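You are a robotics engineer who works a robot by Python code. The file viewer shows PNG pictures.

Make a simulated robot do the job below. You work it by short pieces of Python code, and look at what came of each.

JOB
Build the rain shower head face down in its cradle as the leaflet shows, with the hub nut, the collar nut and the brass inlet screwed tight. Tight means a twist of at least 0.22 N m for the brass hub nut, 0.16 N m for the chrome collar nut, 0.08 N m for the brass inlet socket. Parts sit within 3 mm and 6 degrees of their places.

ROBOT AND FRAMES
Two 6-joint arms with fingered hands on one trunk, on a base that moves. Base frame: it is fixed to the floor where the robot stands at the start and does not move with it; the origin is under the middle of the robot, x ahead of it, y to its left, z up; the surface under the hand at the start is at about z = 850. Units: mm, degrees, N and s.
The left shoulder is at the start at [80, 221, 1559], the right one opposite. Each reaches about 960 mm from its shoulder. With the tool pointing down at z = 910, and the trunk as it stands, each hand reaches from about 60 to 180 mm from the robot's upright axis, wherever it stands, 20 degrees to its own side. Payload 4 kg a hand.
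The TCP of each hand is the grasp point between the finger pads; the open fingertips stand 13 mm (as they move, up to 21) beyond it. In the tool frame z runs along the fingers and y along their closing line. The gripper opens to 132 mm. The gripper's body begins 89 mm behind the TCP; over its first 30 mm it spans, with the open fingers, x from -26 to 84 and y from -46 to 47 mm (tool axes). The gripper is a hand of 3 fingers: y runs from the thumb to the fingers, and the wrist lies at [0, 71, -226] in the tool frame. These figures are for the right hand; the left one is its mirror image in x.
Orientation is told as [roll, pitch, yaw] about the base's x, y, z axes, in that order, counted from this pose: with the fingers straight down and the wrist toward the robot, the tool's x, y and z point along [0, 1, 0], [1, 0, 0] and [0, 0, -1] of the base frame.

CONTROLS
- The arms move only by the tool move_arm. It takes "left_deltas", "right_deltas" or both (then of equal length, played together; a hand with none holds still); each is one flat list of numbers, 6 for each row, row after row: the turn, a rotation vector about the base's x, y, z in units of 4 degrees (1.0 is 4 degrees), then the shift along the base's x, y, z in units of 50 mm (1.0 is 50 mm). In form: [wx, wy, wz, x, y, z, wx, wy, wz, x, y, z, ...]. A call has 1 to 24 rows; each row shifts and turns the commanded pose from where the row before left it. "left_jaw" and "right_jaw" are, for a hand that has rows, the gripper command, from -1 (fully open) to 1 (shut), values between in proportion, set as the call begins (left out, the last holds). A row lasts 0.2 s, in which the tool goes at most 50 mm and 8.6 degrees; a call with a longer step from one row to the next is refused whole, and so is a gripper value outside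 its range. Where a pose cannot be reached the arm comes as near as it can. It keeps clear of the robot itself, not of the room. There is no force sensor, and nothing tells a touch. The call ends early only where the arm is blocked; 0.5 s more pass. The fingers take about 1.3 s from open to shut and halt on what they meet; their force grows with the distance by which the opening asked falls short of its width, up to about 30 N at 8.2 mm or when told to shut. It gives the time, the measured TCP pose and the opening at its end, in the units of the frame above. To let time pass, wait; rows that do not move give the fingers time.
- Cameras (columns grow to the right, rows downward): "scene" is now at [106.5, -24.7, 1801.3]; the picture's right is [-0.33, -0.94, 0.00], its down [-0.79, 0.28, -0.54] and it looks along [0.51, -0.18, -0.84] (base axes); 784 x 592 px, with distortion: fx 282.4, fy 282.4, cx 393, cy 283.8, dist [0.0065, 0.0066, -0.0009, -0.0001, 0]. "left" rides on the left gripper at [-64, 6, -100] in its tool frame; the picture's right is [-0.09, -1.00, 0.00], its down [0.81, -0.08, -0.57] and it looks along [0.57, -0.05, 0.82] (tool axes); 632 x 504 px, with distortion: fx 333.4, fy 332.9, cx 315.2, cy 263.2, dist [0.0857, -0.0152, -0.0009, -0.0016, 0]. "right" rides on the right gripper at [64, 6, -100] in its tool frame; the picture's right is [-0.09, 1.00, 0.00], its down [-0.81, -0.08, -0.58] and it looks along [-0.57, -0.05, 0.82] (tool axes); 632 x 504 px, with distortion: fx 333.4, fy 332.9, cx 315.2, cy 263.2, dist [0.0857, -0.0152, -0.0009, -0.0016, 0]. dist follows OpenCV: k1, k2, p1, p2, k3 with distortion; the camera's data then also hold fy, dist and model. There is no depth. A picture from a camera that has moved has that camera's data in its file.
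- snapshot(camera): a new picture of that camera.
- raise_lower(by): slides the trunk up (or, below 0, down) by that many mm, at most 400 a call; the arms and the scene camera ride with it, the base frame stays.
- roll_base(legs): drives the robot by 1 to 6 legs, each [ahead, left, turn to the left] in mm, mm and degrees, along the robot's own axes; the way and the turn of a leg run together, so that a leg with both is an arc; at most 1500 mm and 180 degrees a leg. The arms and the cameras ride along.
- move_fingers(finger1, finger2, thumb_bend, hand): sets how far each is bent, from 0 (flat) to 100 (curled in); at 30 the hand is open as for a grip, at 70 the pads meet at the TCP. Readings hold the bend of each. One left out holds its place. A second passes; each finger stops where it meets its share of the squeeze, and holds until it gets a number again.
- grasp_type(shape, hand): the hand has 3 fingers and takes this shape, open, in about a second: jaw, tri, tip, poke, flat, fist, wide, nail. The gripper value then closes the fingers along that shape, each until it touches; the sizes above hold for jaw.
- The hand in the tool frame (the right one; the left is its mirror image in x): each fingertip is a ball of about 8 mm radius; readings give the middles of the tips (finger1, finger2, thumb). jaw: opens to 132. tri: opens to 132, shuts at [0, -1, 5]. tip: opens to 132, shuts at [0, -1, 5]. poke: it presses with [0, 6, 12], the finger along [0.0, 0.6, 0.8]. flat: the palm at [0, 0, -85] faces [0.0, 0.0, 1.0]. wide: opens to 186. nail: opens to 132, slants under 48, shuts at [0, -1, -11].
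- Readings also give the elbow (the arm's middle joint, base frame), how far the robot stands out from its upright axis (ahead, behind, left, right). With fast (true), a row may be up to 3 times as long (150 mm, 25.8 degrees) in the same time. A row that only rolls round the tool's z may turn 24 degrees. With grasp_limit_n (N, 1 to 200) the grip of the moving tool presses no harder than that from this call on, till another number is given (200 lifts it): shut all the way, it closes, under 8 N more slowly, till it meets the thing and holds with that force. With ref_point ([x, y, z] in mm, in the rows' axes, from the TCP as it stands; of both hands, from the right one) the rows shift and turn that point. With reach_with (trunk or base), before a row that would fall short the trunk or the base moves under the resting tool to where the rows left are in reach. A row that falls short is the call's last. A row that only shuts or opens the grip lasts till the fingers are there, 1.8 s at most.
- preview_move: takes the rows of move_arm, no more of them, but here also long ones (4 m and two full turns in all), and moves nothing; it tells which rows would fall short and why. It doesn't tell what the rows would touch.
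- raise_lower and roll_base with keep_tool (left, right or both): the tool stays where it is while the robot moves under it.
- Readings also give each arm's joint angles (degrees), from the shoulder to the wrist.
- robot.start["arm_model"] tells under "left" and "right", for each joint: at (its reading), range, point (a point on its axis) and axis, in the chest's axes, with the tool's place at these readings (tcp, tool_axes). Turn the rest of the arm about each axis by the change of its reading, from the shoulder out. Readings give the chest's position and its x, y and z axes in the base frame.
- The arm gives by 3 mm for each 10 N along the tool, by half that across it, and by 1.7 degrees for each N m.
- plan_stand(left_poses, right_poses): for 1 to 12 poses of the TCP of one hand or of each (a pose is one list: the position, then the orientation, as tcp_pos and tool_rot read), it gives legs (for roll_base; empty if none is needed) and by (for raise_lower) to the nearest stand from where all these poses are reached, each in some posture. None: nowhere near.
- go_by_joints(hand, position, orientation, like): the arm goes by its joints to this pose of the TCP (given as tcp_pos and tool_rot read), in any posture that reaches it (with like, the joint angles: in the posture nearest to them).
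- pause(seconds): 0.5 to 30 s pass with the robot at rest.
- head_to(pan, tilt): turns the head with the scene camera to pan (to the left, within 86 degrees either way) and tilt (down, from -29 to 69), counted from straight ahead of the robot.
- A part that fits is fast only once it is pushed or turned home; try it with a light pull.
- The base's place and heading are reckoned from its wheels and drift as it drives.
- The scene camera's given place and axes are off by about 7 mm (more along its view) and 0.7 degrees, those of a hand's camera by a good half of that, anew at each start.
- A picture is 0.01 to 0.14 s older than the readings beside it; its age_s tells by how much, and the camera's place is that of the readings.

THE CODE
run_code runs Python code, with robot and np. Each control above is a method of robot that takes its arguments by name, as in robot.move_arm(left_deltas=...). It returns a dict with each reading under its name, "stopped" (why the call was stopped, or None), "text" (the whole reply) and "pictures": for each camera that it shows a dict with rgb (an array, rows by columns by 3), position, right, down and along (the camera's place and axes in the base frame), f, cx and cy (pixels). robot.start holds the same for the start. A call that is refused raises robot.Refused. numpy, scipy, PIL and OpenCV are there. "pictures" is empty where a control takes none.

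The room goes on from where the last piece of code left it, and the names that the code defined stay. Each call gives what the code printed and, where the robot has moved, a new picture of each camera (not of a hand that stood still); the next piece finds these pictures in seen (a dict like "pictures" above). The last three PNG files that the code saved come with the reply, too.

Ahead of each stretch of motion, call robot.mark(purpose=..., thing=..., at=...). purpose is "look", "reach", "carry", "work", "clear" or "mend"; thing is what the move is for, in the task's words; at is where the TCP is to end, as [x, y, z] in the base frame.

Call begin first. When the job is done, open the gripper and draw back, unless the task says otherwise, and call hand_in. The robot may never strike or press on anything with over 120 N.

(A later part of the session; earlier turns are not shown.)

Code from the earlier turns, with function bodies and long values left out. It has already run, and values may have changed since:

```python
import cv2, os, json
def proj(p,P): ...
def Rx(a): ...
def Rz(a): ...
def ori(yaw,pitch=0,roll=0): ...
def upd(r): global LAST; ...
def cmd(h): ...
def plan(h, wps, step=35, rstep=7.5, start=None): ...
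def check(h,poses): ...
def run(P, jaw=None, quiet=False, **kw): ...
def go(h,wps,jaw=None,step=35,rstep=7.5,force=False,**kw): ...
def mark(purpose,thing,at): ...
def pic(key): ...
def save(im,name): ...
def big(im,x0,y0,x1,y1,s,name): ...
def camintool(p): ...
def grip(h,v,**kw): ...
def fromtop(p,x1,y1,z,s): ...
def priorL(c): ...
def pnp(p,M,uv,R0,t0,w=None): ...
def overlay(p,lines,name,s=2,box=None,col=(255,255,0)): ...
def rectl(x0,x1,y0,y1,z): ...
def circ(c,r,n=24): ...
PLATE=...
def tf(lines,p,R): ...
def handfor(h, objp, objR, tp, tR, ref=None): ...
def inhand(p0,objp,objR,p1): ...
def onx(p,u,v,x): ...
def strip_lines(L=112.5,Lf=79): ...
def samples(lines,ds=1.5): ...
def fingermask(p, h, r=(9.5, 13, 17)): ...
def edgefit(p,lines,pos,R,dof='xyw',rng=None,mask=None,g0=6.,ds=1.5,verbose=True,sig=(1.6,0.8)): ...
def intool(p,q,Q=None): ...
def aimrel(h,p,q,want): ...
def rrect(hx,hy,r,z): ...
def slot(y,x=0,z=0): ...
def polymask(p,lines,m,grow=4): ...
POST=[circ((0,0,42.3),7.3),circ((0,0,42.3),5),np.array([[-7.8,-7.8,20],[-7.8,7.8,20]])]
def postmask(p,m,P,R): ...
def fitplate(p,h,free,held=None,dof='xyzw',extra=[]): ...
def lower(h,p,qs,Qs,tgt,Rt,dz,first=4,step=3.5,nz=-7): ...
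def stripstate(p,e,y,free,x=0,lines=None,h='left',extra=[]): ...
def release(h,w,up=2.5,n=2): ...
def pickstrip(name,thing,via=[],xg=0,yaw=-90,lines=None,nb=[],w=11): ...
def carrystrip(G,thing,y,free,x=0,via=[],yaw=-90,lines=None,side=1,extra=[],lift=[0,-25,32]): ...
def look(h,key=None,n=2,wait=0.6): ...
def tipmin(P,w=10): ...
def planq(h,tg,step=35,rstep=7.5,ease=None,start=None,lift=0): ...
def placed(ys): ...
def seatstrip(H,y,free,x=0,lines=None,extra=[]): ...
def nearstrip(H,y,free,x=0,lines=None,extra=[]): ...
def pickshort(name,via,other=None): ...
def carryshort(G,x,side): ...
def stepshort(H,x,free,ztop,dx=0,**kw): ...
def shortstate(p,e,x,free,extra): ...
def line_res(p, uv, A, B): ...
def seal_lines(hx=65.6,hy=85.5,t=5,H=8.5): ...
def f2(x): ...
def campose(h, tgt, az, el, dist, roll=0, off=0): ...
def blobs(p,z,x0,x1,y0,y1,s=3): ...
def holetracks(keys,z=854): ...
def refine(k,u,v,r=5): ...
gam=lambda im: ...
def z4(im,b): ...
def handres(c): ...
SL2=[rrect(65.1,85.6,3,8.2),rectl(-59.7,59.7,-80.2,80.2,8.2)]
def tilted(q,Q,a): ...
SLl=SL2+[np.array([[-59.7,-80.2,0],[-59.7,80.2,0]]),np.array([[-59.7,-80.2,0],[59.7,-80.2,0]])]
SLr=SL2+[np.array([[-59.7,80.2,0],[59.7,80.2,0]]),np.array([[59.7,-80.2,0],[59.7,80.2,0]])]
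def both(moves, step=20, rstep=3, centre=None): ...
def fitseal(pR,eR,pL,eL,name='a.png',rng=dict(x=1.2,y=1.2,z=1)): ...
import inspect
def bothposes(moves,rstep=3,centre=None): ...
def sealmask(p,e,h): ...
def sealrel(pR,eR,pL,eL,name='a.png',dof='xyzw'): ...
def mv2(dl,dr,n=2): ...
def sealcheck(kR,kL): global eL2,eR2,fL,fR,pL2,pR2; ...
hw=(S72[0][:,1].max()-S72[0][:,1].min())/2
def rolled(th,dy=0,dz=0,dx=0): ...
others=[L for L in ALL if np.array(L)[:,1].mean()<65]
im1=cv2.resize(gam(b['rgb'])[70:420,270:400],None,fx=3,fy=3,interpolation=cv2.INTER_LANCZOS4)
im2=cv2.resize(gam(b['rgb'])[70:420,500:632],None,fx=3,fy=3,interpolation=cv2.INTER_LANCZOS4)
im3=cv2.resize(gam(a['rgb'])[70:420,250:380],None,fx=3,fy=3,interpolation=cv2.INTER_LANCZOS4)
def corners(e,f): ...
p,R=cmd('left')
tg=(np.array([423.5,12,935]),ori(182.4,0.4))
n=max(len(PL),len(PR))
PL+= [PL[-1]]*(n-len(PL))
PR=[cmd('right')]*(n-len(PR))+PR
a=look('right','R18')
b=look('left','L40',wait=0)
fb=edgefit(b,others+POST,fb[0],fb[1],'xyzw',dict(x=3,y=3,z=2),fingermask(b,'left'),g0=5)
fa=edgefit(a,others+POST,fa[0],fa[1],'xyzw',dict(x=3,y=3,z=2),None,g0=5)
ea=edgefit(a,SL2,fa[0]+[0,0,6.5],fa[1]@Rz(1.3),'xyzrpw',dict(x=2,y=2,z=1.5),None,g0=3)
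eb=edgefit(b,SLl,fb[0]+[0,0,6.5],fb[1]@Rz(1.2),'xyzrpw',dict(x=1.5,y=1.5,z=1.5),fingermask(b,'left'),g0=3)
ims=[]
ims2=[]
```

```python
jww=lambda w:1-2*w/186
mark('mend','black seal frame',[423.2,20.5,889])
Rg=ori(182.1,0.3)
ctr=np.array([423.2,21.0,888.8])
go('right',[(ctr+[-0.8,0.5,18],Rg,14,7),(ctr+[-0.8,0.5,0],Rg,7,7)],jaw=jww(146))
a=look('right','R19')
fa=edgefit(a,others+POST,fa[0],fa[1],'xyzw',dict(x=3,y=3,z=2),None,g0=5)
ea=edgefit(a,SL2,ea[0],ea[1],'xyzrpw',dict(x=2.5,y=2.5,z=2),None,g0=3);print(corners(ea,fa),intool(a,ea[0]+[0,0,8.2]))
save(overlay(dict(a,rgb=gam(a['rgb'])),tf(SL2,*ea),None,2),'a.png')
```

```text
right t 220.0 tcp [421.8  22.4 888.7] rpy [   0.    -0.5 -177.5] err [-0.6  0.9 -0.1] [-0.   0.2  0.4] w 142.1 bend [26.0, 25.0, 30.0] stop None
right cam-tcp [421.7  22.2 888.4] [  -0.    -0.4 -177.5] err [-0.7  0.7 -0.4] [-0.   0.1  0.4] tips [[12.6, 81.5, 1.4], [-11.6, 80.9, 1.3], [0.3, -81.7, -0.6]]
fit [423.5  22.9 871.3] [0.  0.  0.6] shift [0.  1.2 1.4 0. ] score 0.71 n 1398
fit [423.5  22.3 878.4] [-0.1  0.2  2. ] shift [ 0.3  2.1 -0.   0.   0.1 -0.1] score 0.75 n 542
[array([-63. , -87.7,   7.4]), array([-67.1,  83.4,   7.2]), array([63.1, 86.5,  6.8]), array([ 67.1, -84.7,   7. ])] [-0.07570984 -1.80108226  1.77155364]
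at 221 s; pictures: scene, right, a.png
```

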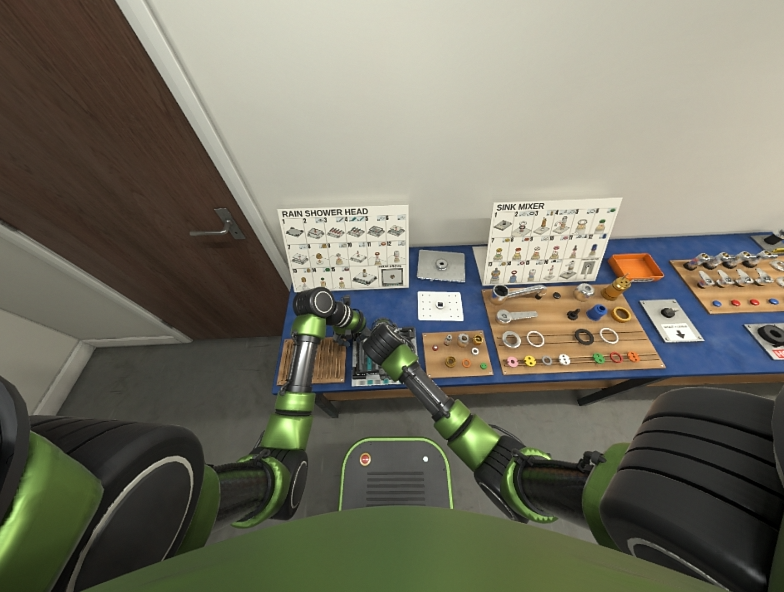

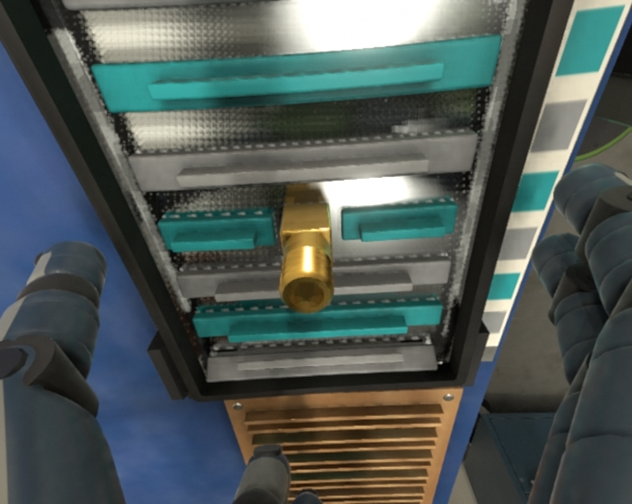

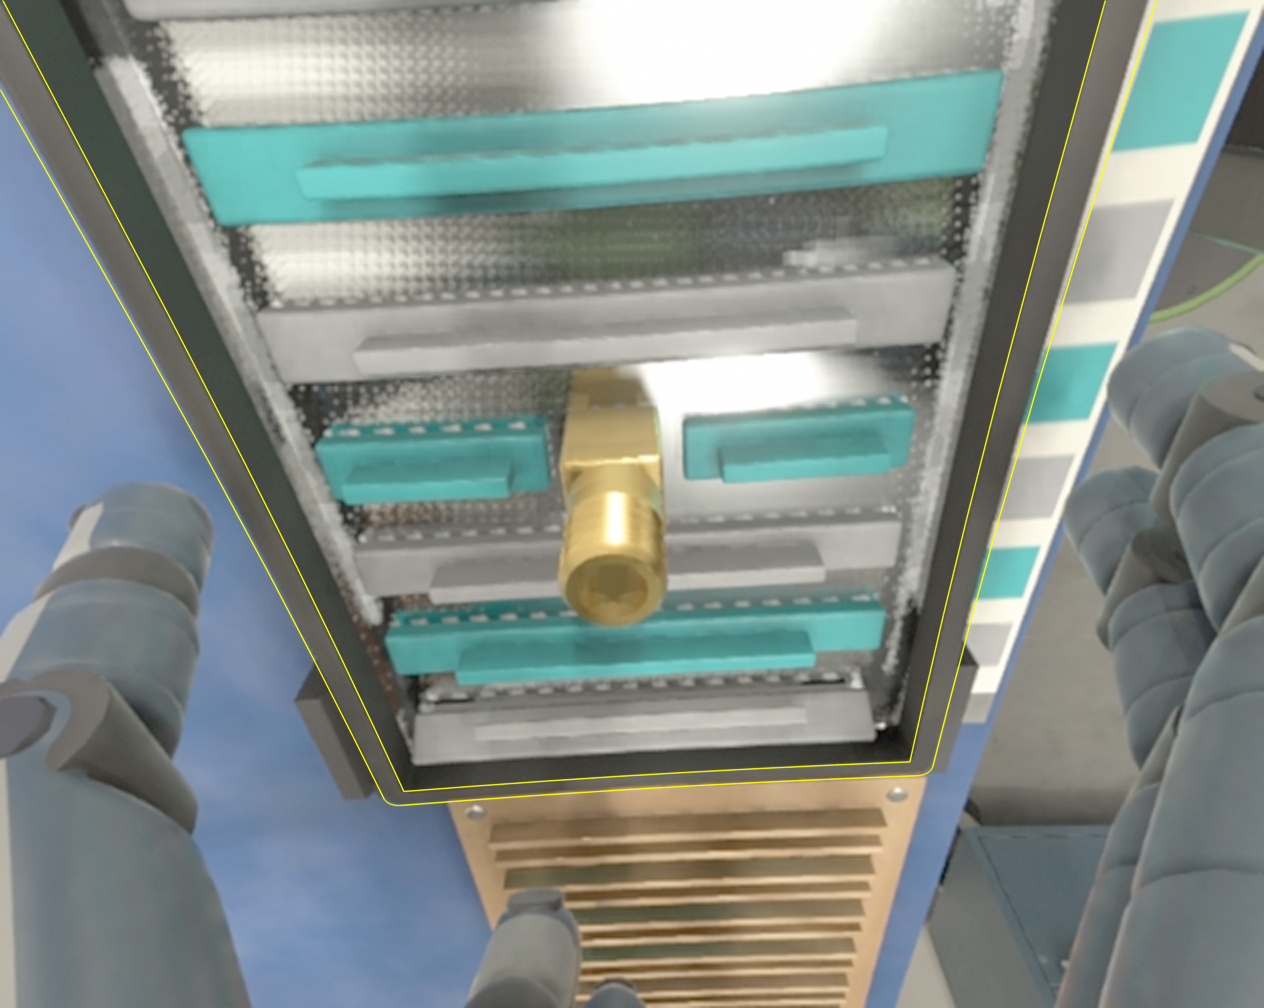

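```python
p,R=cmd('right')
p1=p+[1.5,0,1.2]
run({'right':[(p1,R),(p1,R)]},quiet=True)
run({'right':[(p1,R)]},{'right':1},grasp_limit_n=8)
a=look('right','R20',wait=0.5)
ea=edgefit(a,SL2,ea[0],ea[1],'xyzrpw',dict(x=2.5,y=2.5,z=2),None,g0=3);print(intool(a,ea[0]+[0,0,8.2]))
go('right',[(p1+[0,0,12],R,4,7)])
a=look('right','R21')
ea=edgefit(a,SL2,ea[0]+[0,0,11],ea[1],'xyzrpw',dict(x=2.5,y=2.5,z=4),fingermask(a,'right'),g0=3);print(intool(a,ea[0]+[0,0,8.2]))
save(overlay(dict(a,rgb=gam(a['rgb'])),tf(SL2,*ea),None,2),'a.png')
```

```text
right t 222.5 tcp [424.5  23.4 890.4] rpy [   0.    -0.5 -177.5] err [0.6 1.9 0.4] [-0.   0.2  0.4] w 126.2 bend [31.0, 31.0, 33.0] stop None
right cam-tcp [423.9  23.8 889.9] [ 1.000e-01 -5.000e-01 -1.775e+02] err [ 0.   2.3 -0.1] [-0.1  0.2  0.4] tips [[12.2, 73.1, 4.7], [-11.7, 73.1, 5.2], [-0.8, -71.0, 4.3]]
fit [422.   23.3 878.1] [0.  0.2 1.9] shift [-1.5  1.  -0.3  0.1  0.1 -0.1] score 0.73 n 545
[0.35981279 1.89212101 3.57736842]
right t 224.1 tcp [424.7  20.9 902.6] rpy [   0.    -0.4 -177.5] err [ 0.8 -0.6  0.6] [-0.   0.1  0.4] w 126.2 bend [31.0, 31.0, 33.0] stop None
right cam-tcp [425.   21.2 902.5] [   0.2   -0.3 -177.6] err [ 1.1 -0.3  0.5] [-0.2  0.   0.3] tips [[12.2, 73.1, 4.7], [-11.7, 73.1, 5.2], [-0.8, -71.0, 4.3]]
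fit [420.2  26.5 886.3] [-0.2 -0.5  1.9] shift [-1.8  3.2 -2.8 -0.1 -0.8 -0. ] score 0.75 n 534
[-5.61080929  4.50183649  8.02565046]
at 225 s; pictures: scene, right, a.png
```

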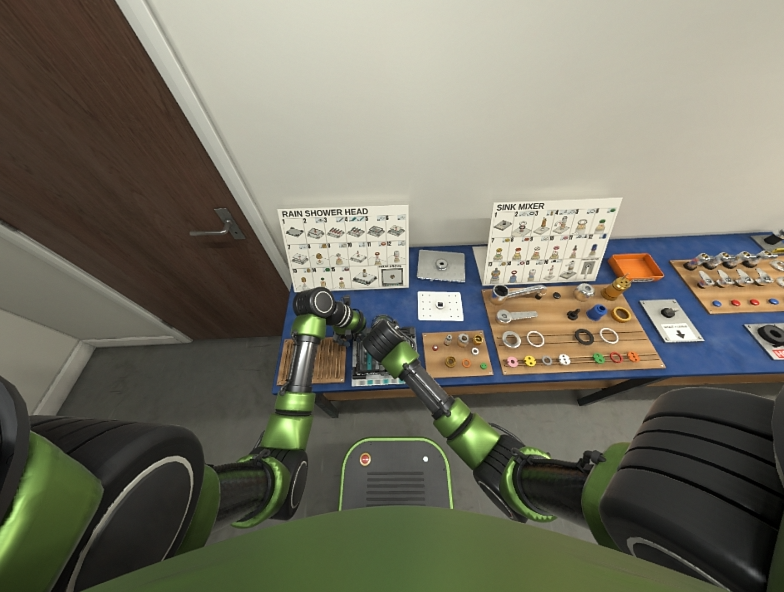

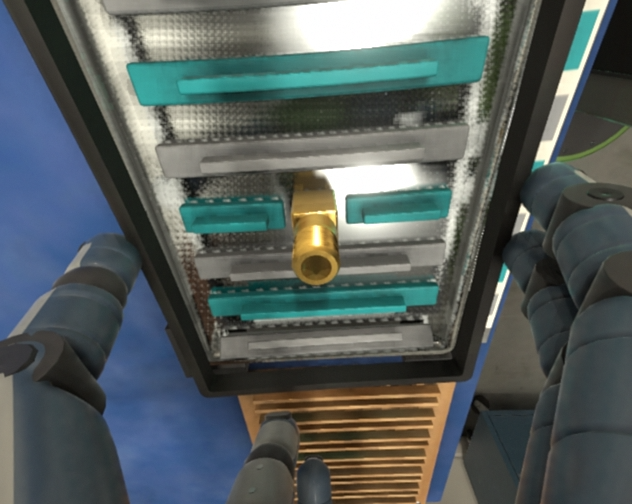

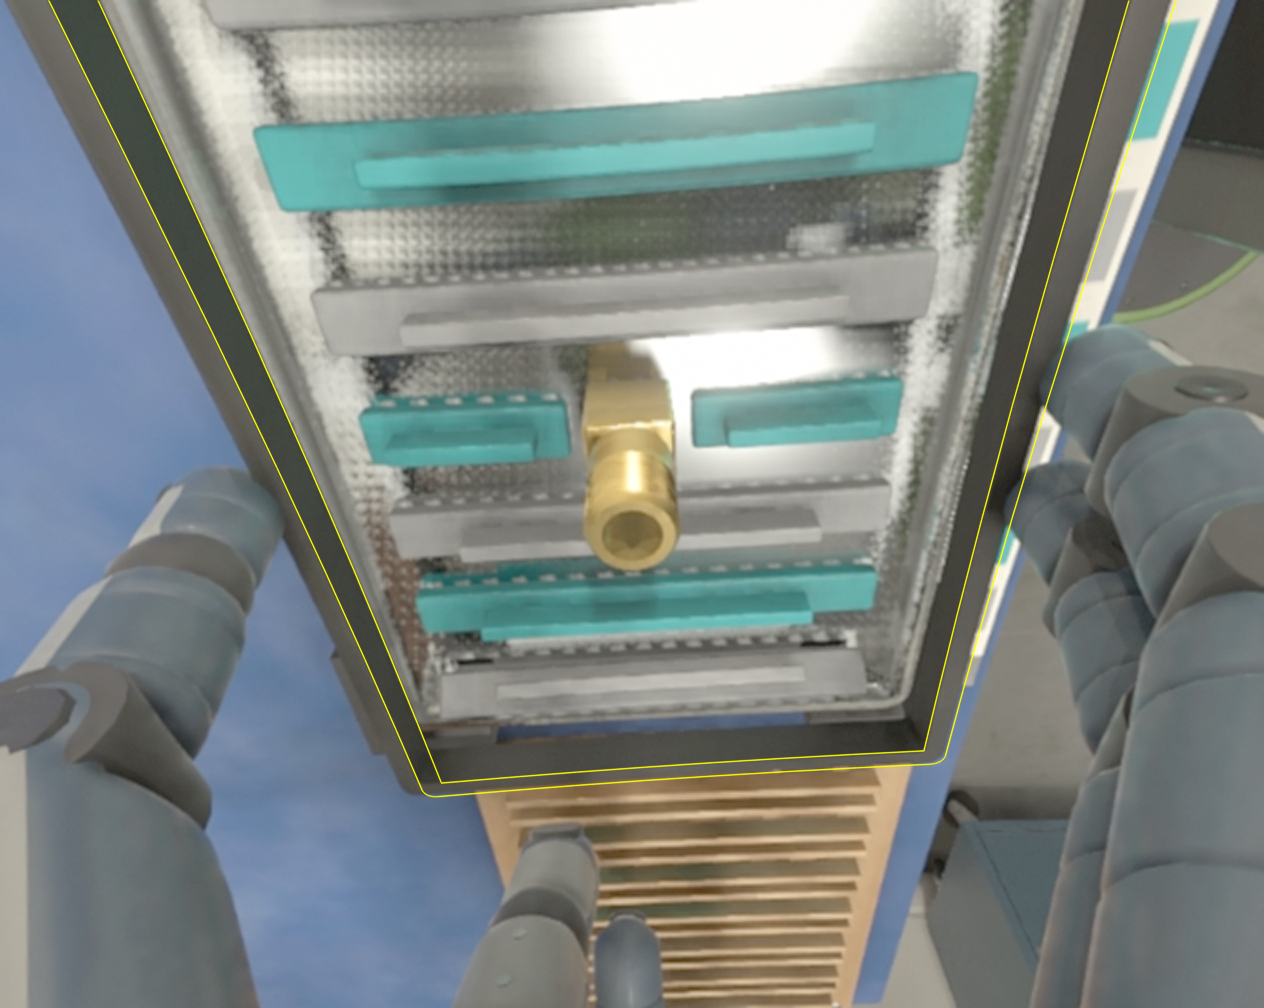

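```python
eS=(pic('R20'),)+edgefit(pic('R20'),SL2,np.array([422,23.3,878.1]),Rz(1.9),'xyzrpw',dict(x=1,y=1,z=1),fingermask(pic('R20'),'right'),g0=3)
pr,Rr=cmd('right');pl,Rl=cmd('left')
PR=plan('right',[(pr+[1,-52,4],Rr,13,7)])
tgt=fb[0]+fb[1]@np.array([0,90+17.3,19.2])
RL=ori(92,2)
print(tgt)
mark('mend','outer grey strip',tgt)
PL=plan('left',[(tgt+[2,1,22],RL,14,7),(tgt+[2,1,0],RL,8,7)])
n=max(len(PL),len(PR));PR+=[PR[-1]]*(n-len(PR));PL=[cmd('left')]*(n-len(PL))+PL
run({'left':PL,'right':PR})
b=look('left','L41');a=look('right','R22',wait=0)
def tipsW(p): return np.array([p['tool'][0]+p['tool'][1]@np.array(t) for t in p['tips']])
def sealmaskW(p,e):
    im=np.zeros(p['rgb'].shape[:2],np.uint8)
    for L in tf(SL2+[np.array(L)*[1,1,0] for L in SL2],*e):
        L=np.array(L);D=np.concatenate([np.linspace(x,y,12) for x,y in zip(L[:-1],L[1:])]);uv=proj(p,D);uv=uv[(np.abs(uv)<3000).all(1)]
        cv2.polylines(im,[np.round(uv).astype(np.int32)],False,1,18)
    return im
e=inhand(*eS,a)
fb=edgefit(b,others+POST,fb[0],fb[1],'xyzw',dict(x=3,y=3,z=2),fingermask(b,'left')|sealmaskW(b,e),g0=5)
print('tips in plate',((tipsW(b)-fb[0])@fb[1]).round(1))
save(overlay(dict(b,rgb=gam(b['rgb'])),tf(others+rolled(50,5.5),*fb),None,2.6,(260,60,632,420)),'a.png')
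```

```text
fit [422.   23.2 878.1] [0.  0.2 2. ] shift [-0.  -0.1  0.   0.   0.2  0.1] score 0.73 n 520
[421.5022203  131.03625414 889.55528956]
left t 226.3 tcp [421.  130.5 894.7] rpy [ 2.2 -0.2 91.8] err [-2.5 -1.6  5.1] [ 0.1  0.2 -0.2] w 16.1 bend [65.0, 65.0, 65.0] stop None
right t 226.3 tcp [425.9 -29.7 906.9] rpy [-1.000e-01 -5.000e-01 -1.778e+02] err [1.  0.8 0.9] [0.1 0.2 0.1] w 126.2 bend [31.0, 31.0, 33.0] stop None
left cam-tcp [420.8 129.9 893.8] [ 2.2 -0.1 91.9] err [-2.7 -2.2  4.2] [ 0.1  0.2 -0.1] tips [[-12.4, 17.0, 5.0], [11.8, 17.1, 5.6], [-0.3, -17.3, 3.7]]
right cam-tcp [425.1 -30.6 905.2] [ 1.00e-01 -4.00e-01 -1.78e+02] err [ 0.2 -0.1 -0.8] [-0.1  0.1 -0.1] tips [[12.2, 73.1, 4.7], [-11.7, 73.1, 5.2], [-0.8, -71.0, 4.3]]
fit [424.4  23.4 869.5] [0. 0. 2.] shift [-0.2 -0.4 -0.9  0.3] score 0.69 n 498
tips in plate [[ 12.3 123.5  18.9]
 [-11.9 123.7  19.2]
 [  0.2  89.2  20.6]]
at 227 s; pictures: scene, right, left, a.png
```

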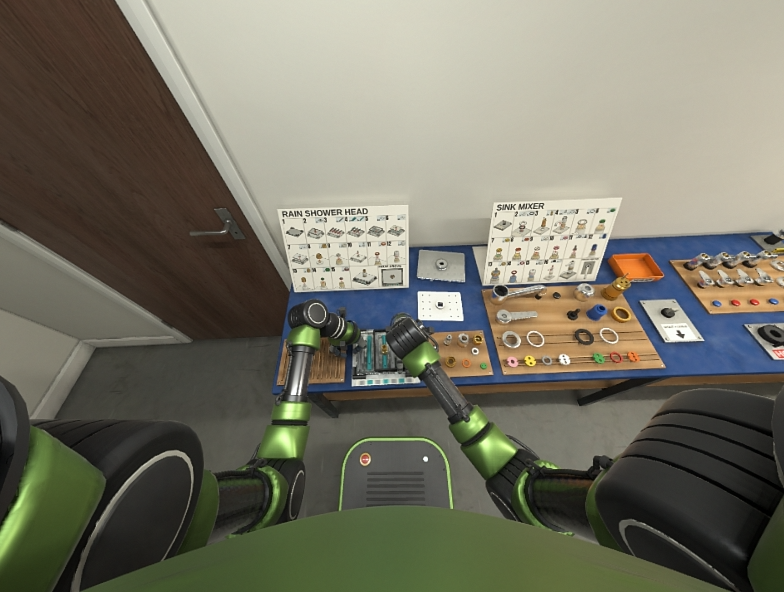

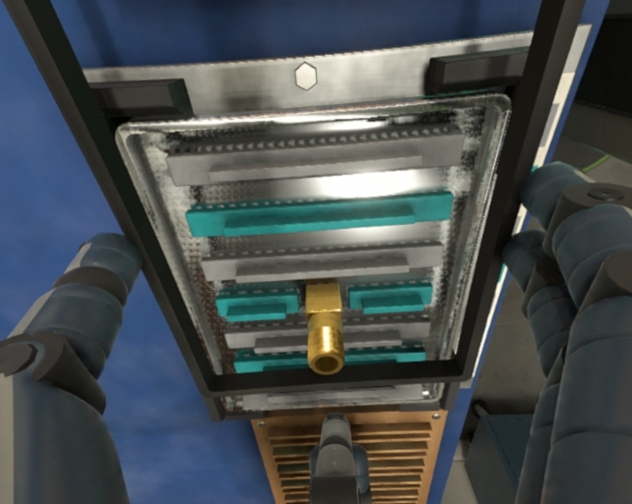

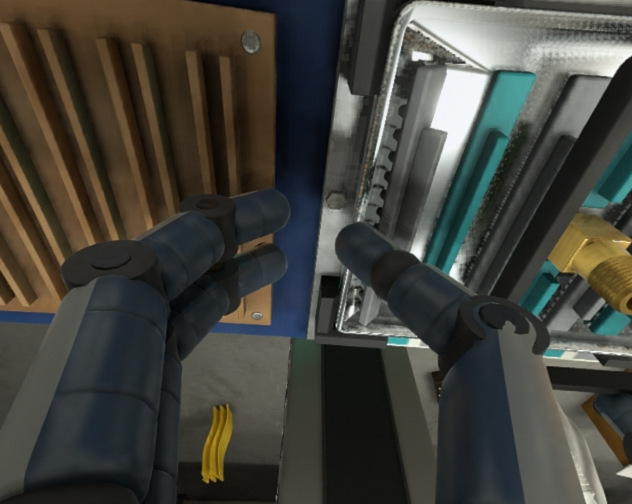

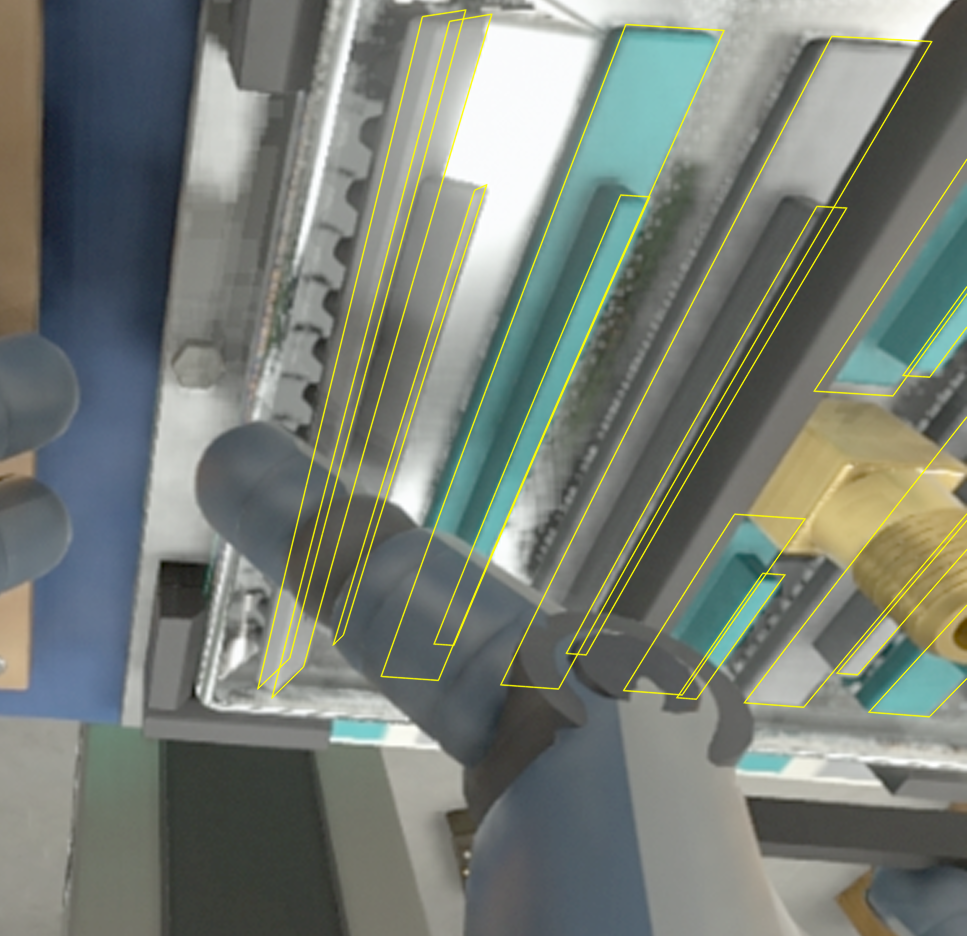

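```python
p,R=cmd('left')
run({'left':[(p+[0,0,-2],R),(p+[0,0,-4],R)]},quiet=True)
upd(robot.move_fingers(thumb_bend=61.5,hand='left'))
def stripview(key,th=50,dy=5.5):
    global b,fb
    b=look('left',key,wait=0)
    fb=edgefit(b,others+POST,fb[0],fb[1],'xyzw',dict(x=2,y=2,z=1.5),fingermask(b,'left')|sealmaskW(b,e),g0=5)
    print('tips in plate',((tipsW(b)-fb[0])@fb[1]).round(1).tolist())
    g=dict(b,rgb=gam(b['rgb']))
    save(np.hstack([overlay(g,[],None,3.2,(320,20,520,350)),overlay(g,tf(rolled(th,dy)+[np.array(L) for L in PLATE[5:6]],*fb),None,3.2,(320,20,520,350))]),'a.png')
stripview('L42')
```

```text
left cam-tcp [422.4 130.  889.4] [ 2.2 -0.1 91.8] err [-1.1 -2.   3.8] [ 0.   0.2 -0.2] tips [[-11.8, 16.3, 5.5], [11.8, 17.1, 5.6], [-0.9, -22.6, 4.6]]
fit [424.   23.5 868.2] [0.  0.  2.4] shift [-0.4  0.1 -1.2  0.4] score 0.68 n 425
tips in plate [[14.5, 122.7, 15.3], [-9.0, 123.8, 16.1], [3.3, 83.9, 16.5]]
at 228 s; pictures: scene, left, a.png
```

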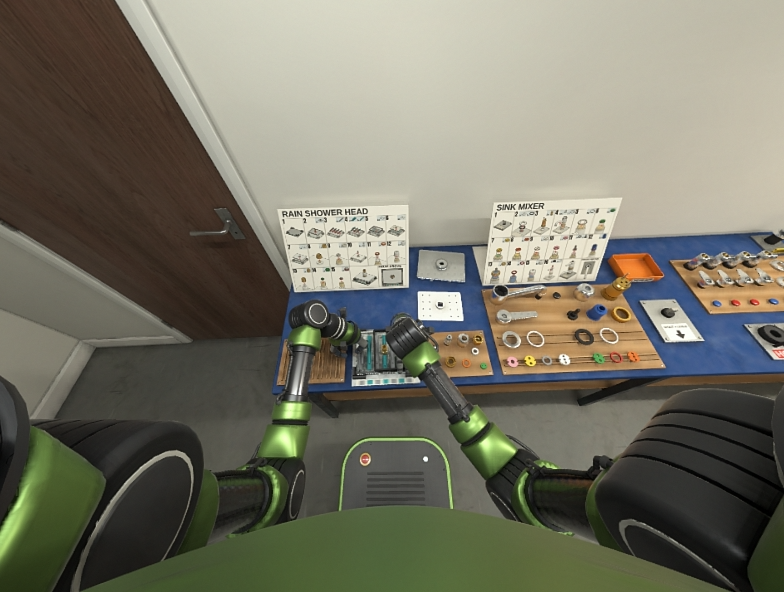

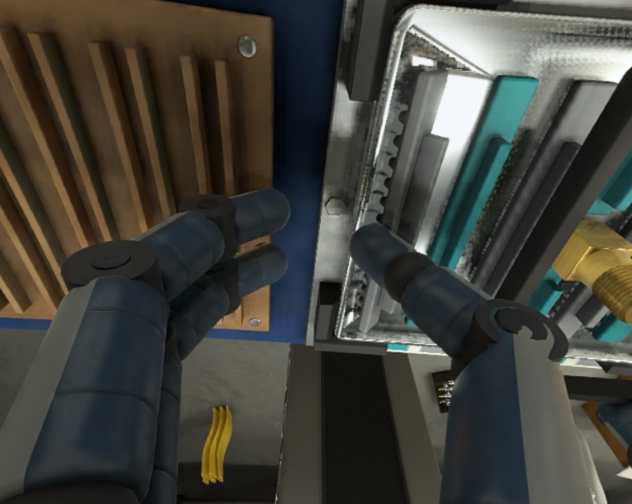

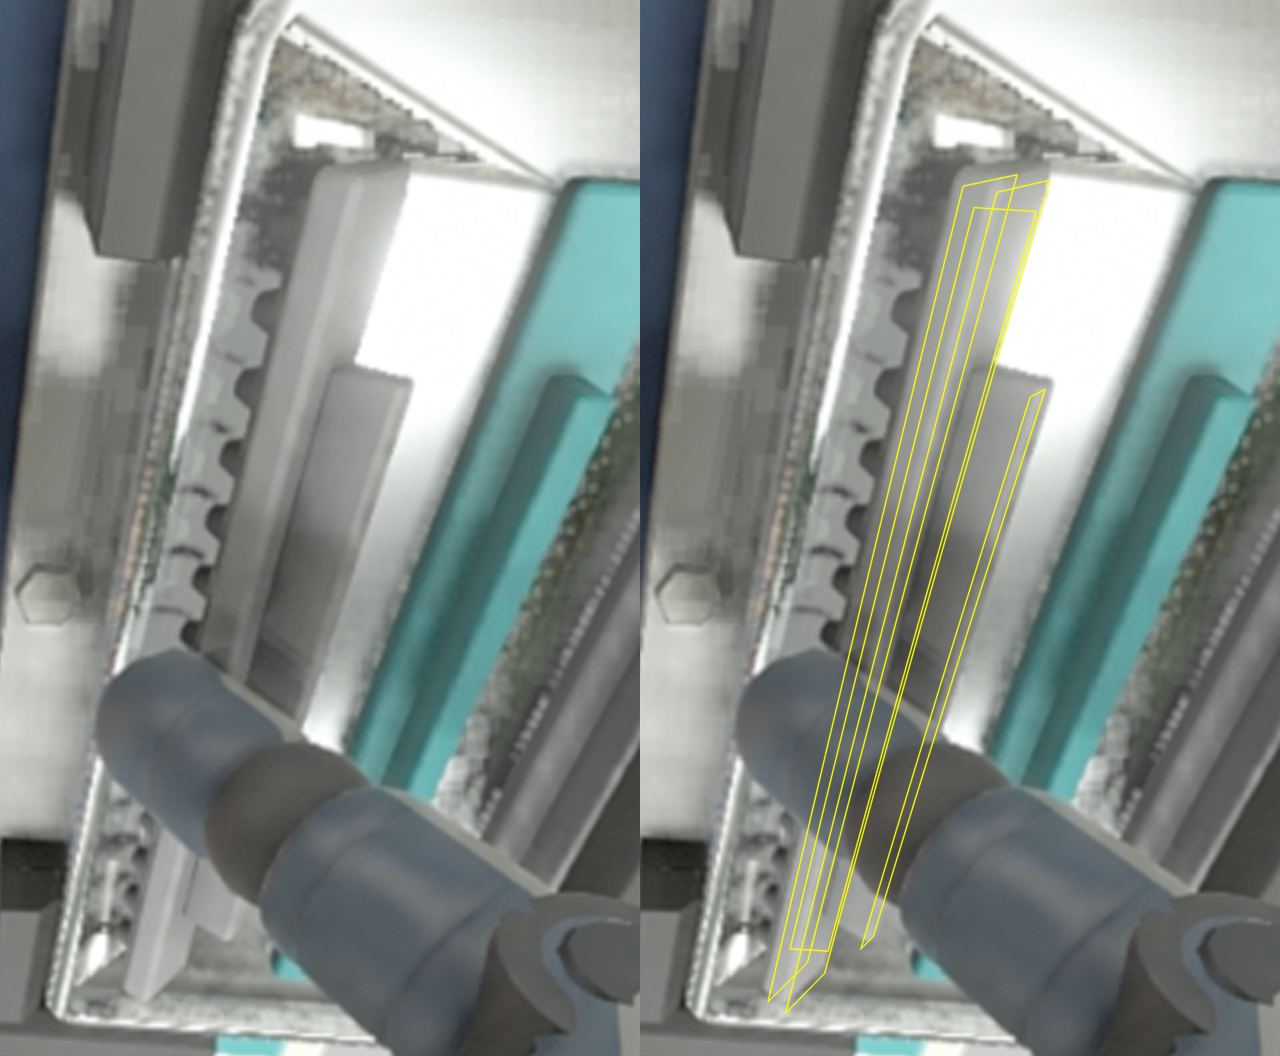

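```python
b42=b
upd(robot.move_fingers(thumb_bend=60.0,hand='left'))
stripview('L43',50,3.5)
save(np.hstack([overlay(dict(x,rgb=gam(x['rgb'])),[],None,3.2,(320,20,520,350)) for x in (b42,b)]),'b.png')
```

```text
left cam-tcp [422.4 130.6 889.6] [ 2.2  0.  91.8] err [-1.1 -1.5  4. ] [-0.1  0.2 -0.2] tips [[-11.8, 16.7, 6.6], [11.8, 17.1, 5.6], [0.4, -24.4, 4.2]]
fit [424.9  23.9 868.7] [0.  0.  2.2] shift [ 0.9  0.4  0.5 -0.2] score 0.64 n 466
tips in plate [[13.2, 123.3, 13.9], [-10.3, 123.9, 15.7], [0.8, 82.3, 16.7]]
at 230 s; pictures: scene, a.png, b.png
```

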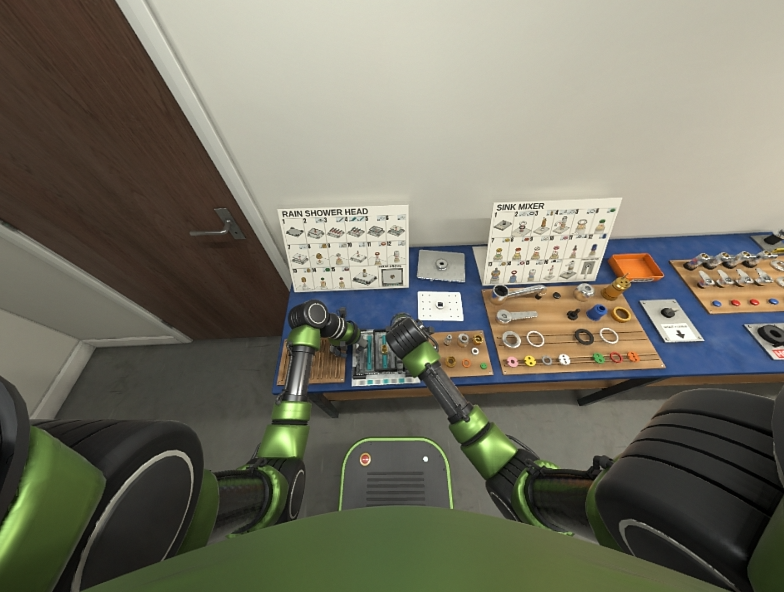

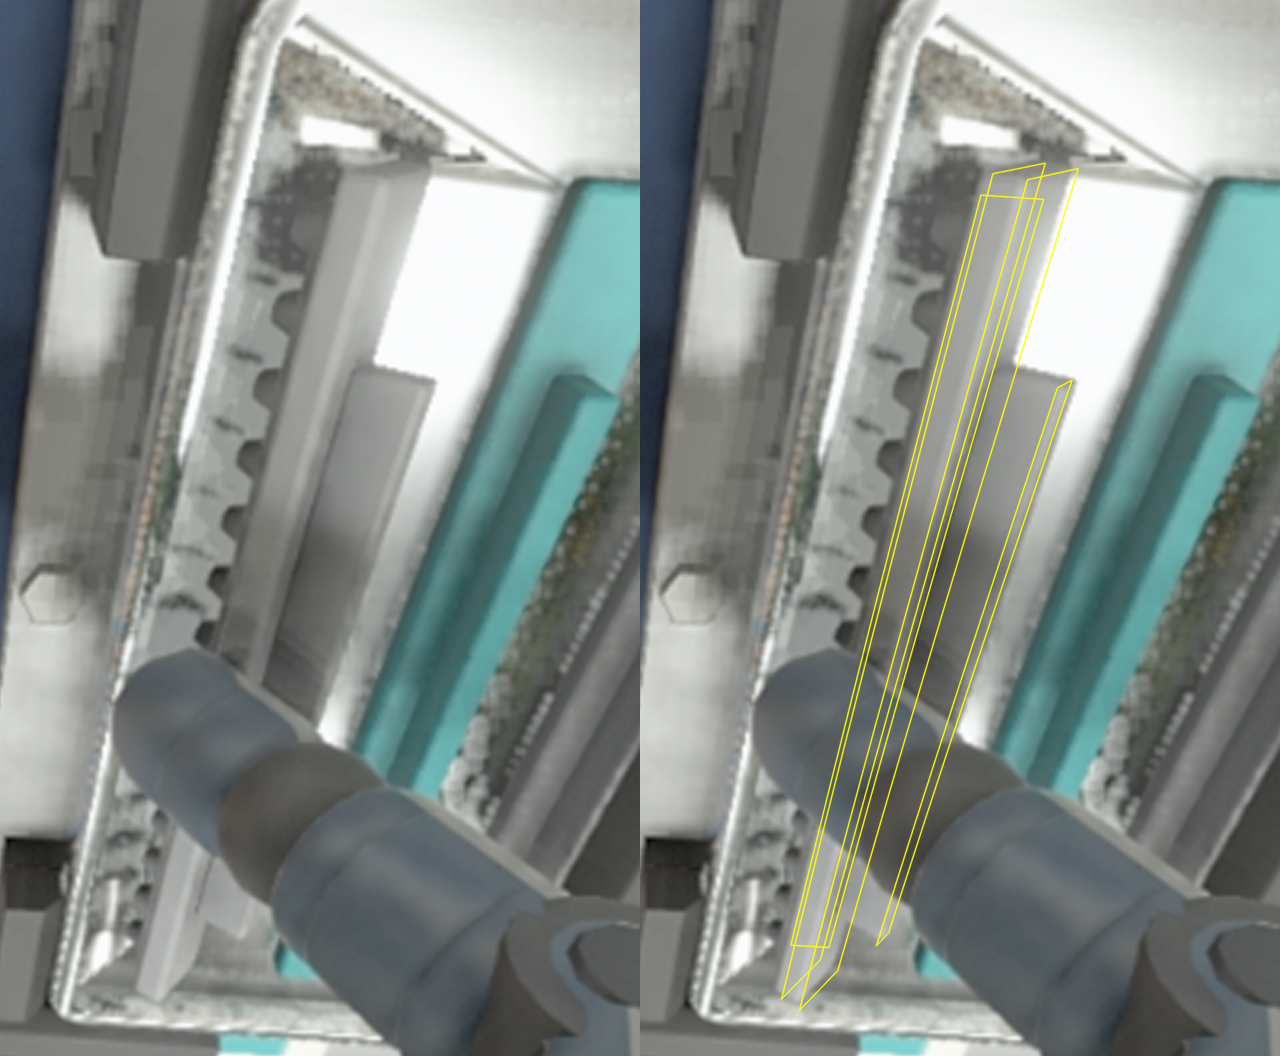

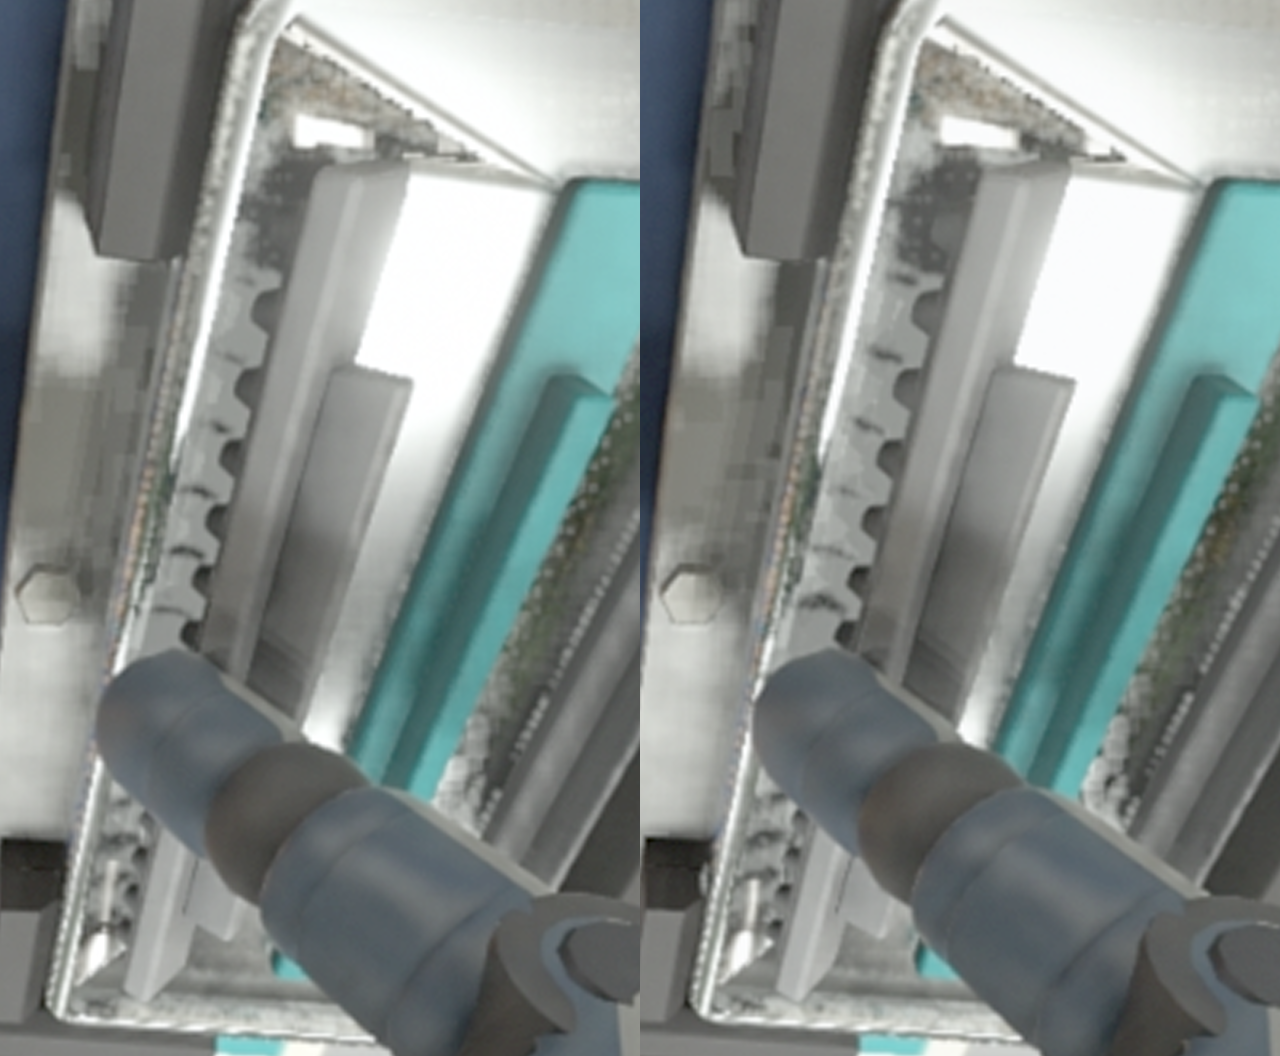

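```python
b43=b
upd(robot.move_fingers(thumb_bend=58.5,hand='left'))
stripview('L44',50,2)
save(np.hstack([overlay(dict(x,rgb=gam(x['rgb'])),[],None,3.2,(320,20,520,350)) for x in (b43,b)]),'b.png')
```

```text
left cam-tcp [422.3 130.3 888.9] [ 2.2 -0.  91.8] err [-1.2 -1.8  3.4] [-0.   0.2 -0.2] tips [[-11.8, 16.7, 6.6], [11.8, 17.1, 5.6], [0.1, -29.7, 5.3]]
fit [424.8  22.4 868.6] [0.  0.  1.9] shift [-0.1 -1.5 -0.1 -0.3] score 0.59 n 433
tips in plate [[12.7, 124.5, 13.3], [-10.9, 125.0, 15.3], [0.7, 78.2, 15.1]]
at 231 s; pictures: scene, left, a.png, b.png
```

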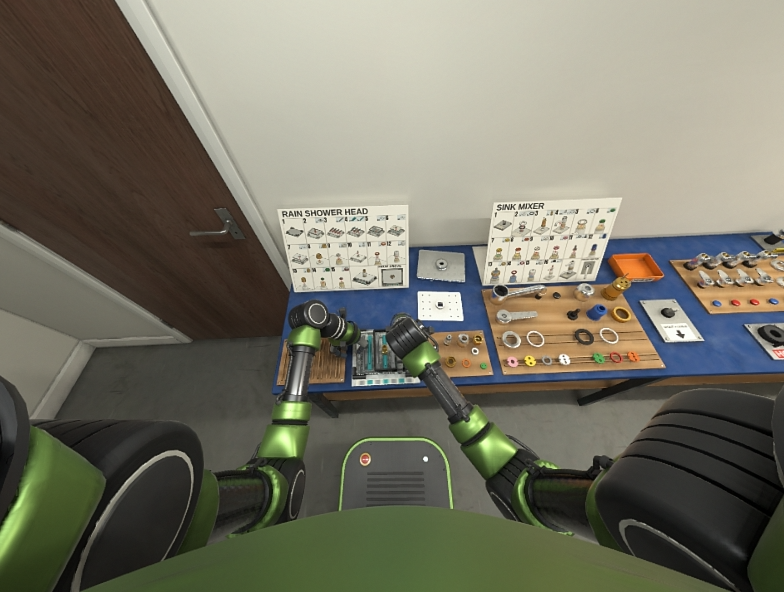

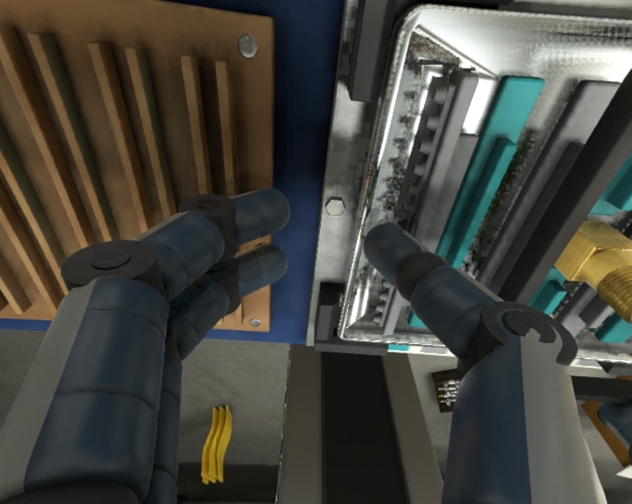

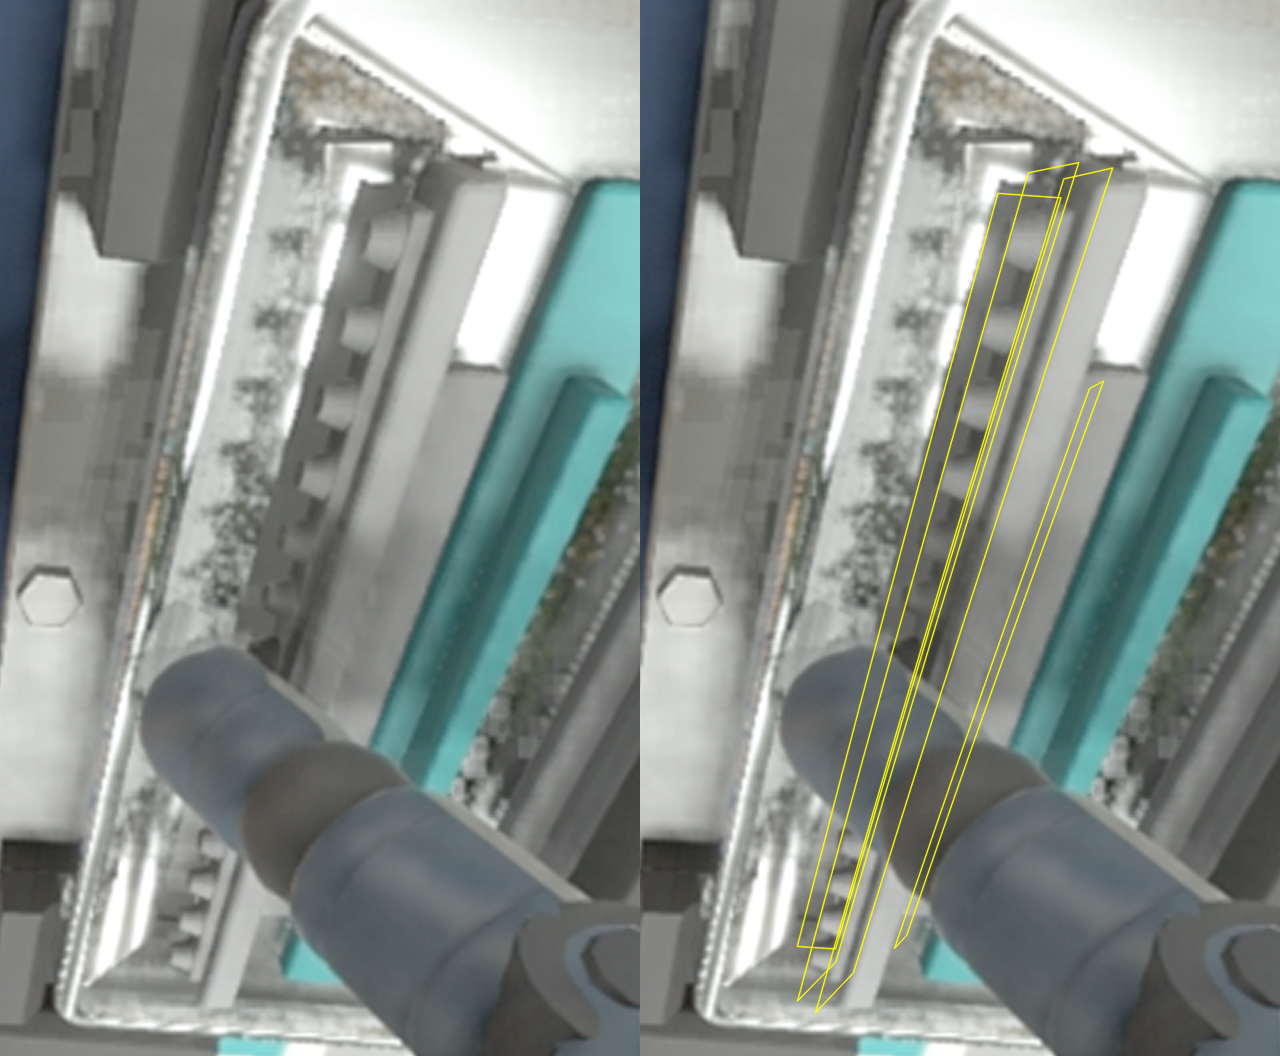

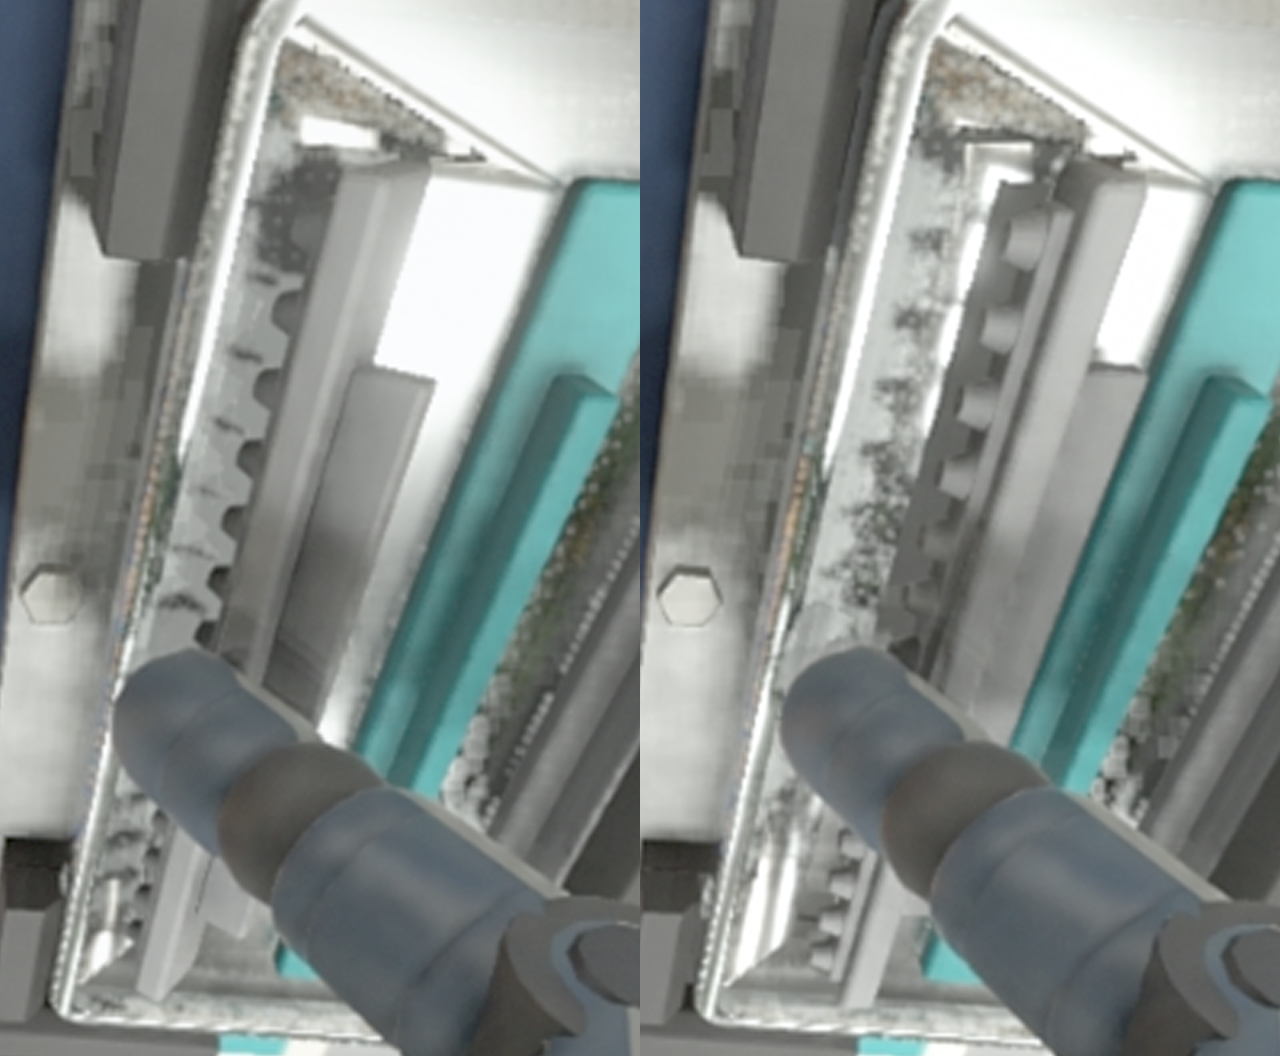

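```python
a=look('right','R23',wait=0)
fa=edgefit(a,[L for L in others if np.array(L)[:,1].mean()<30]+POST,fa[0],fa[1],'xyzw',dict(x=3,y=3,z=2),fingermask(a,'right')|sealmaskW(a,e),g0=5)
g=dict(b,rgb=gam(b['rgb']))
def stripedges(th,dy,dz=0):
    piv=np.array([0,72-hw,0])
    Ls=[np.array([[56.25,72+hw,0],[-56.25,72+hw,0],[-56.25,72+hw,3.3],[56.25,72+hw,3.3],[56.25,72+hw,0],[56.25,72-hw,0],[56.25,72-hw,3.3],[56.25,72+hw,3.3]]),
        np.array([[39.5,73.8,3.3],[39.5,73.8,10.5],[-39.5,73.8,10.5],[-39.5,73.8,3.3]]),np.array([[50,72,-4.5],[-50,72,-4.5]])]
    return [(Rx(th)@(L-piv).T).T+piv+[0,dy,dz] for L in Ls]
save(np.hstack([overlay(g,tf(stripedges(th,dy,dz)+[np.array(PLATE[5])],*fb),None,3.4,(370,50,500,345)) for th,dy,dz in((90,0,0),(90,1.5,0),(80,0,0))]),'a.png')
big(gam(a['rgb']),200,330,460,440,5,'b.png')
big(gam(b['rgb']),400,50,520,170,8,'c.png')
```

```text
right cam-tcp [425.4 -30.6 905.2] [ 1.000e-01 -5.000e-01 -1.781e+02] err [ 0.5 -0.1 -0.8] [-0.1  0.2 -0.2] tips [[12.2, 73.1, 4.7], [-11.7, 73.1, 5.2], [-0.8, -71.0, 4.3]]
fit [423.4  22.5 869.3] [0.  0.  0.6] shift [-0.1 -0.5 -2.  -0.1] score 0.74 n 1356
at 231 s; pictures: a.png, b.png, c.png
```

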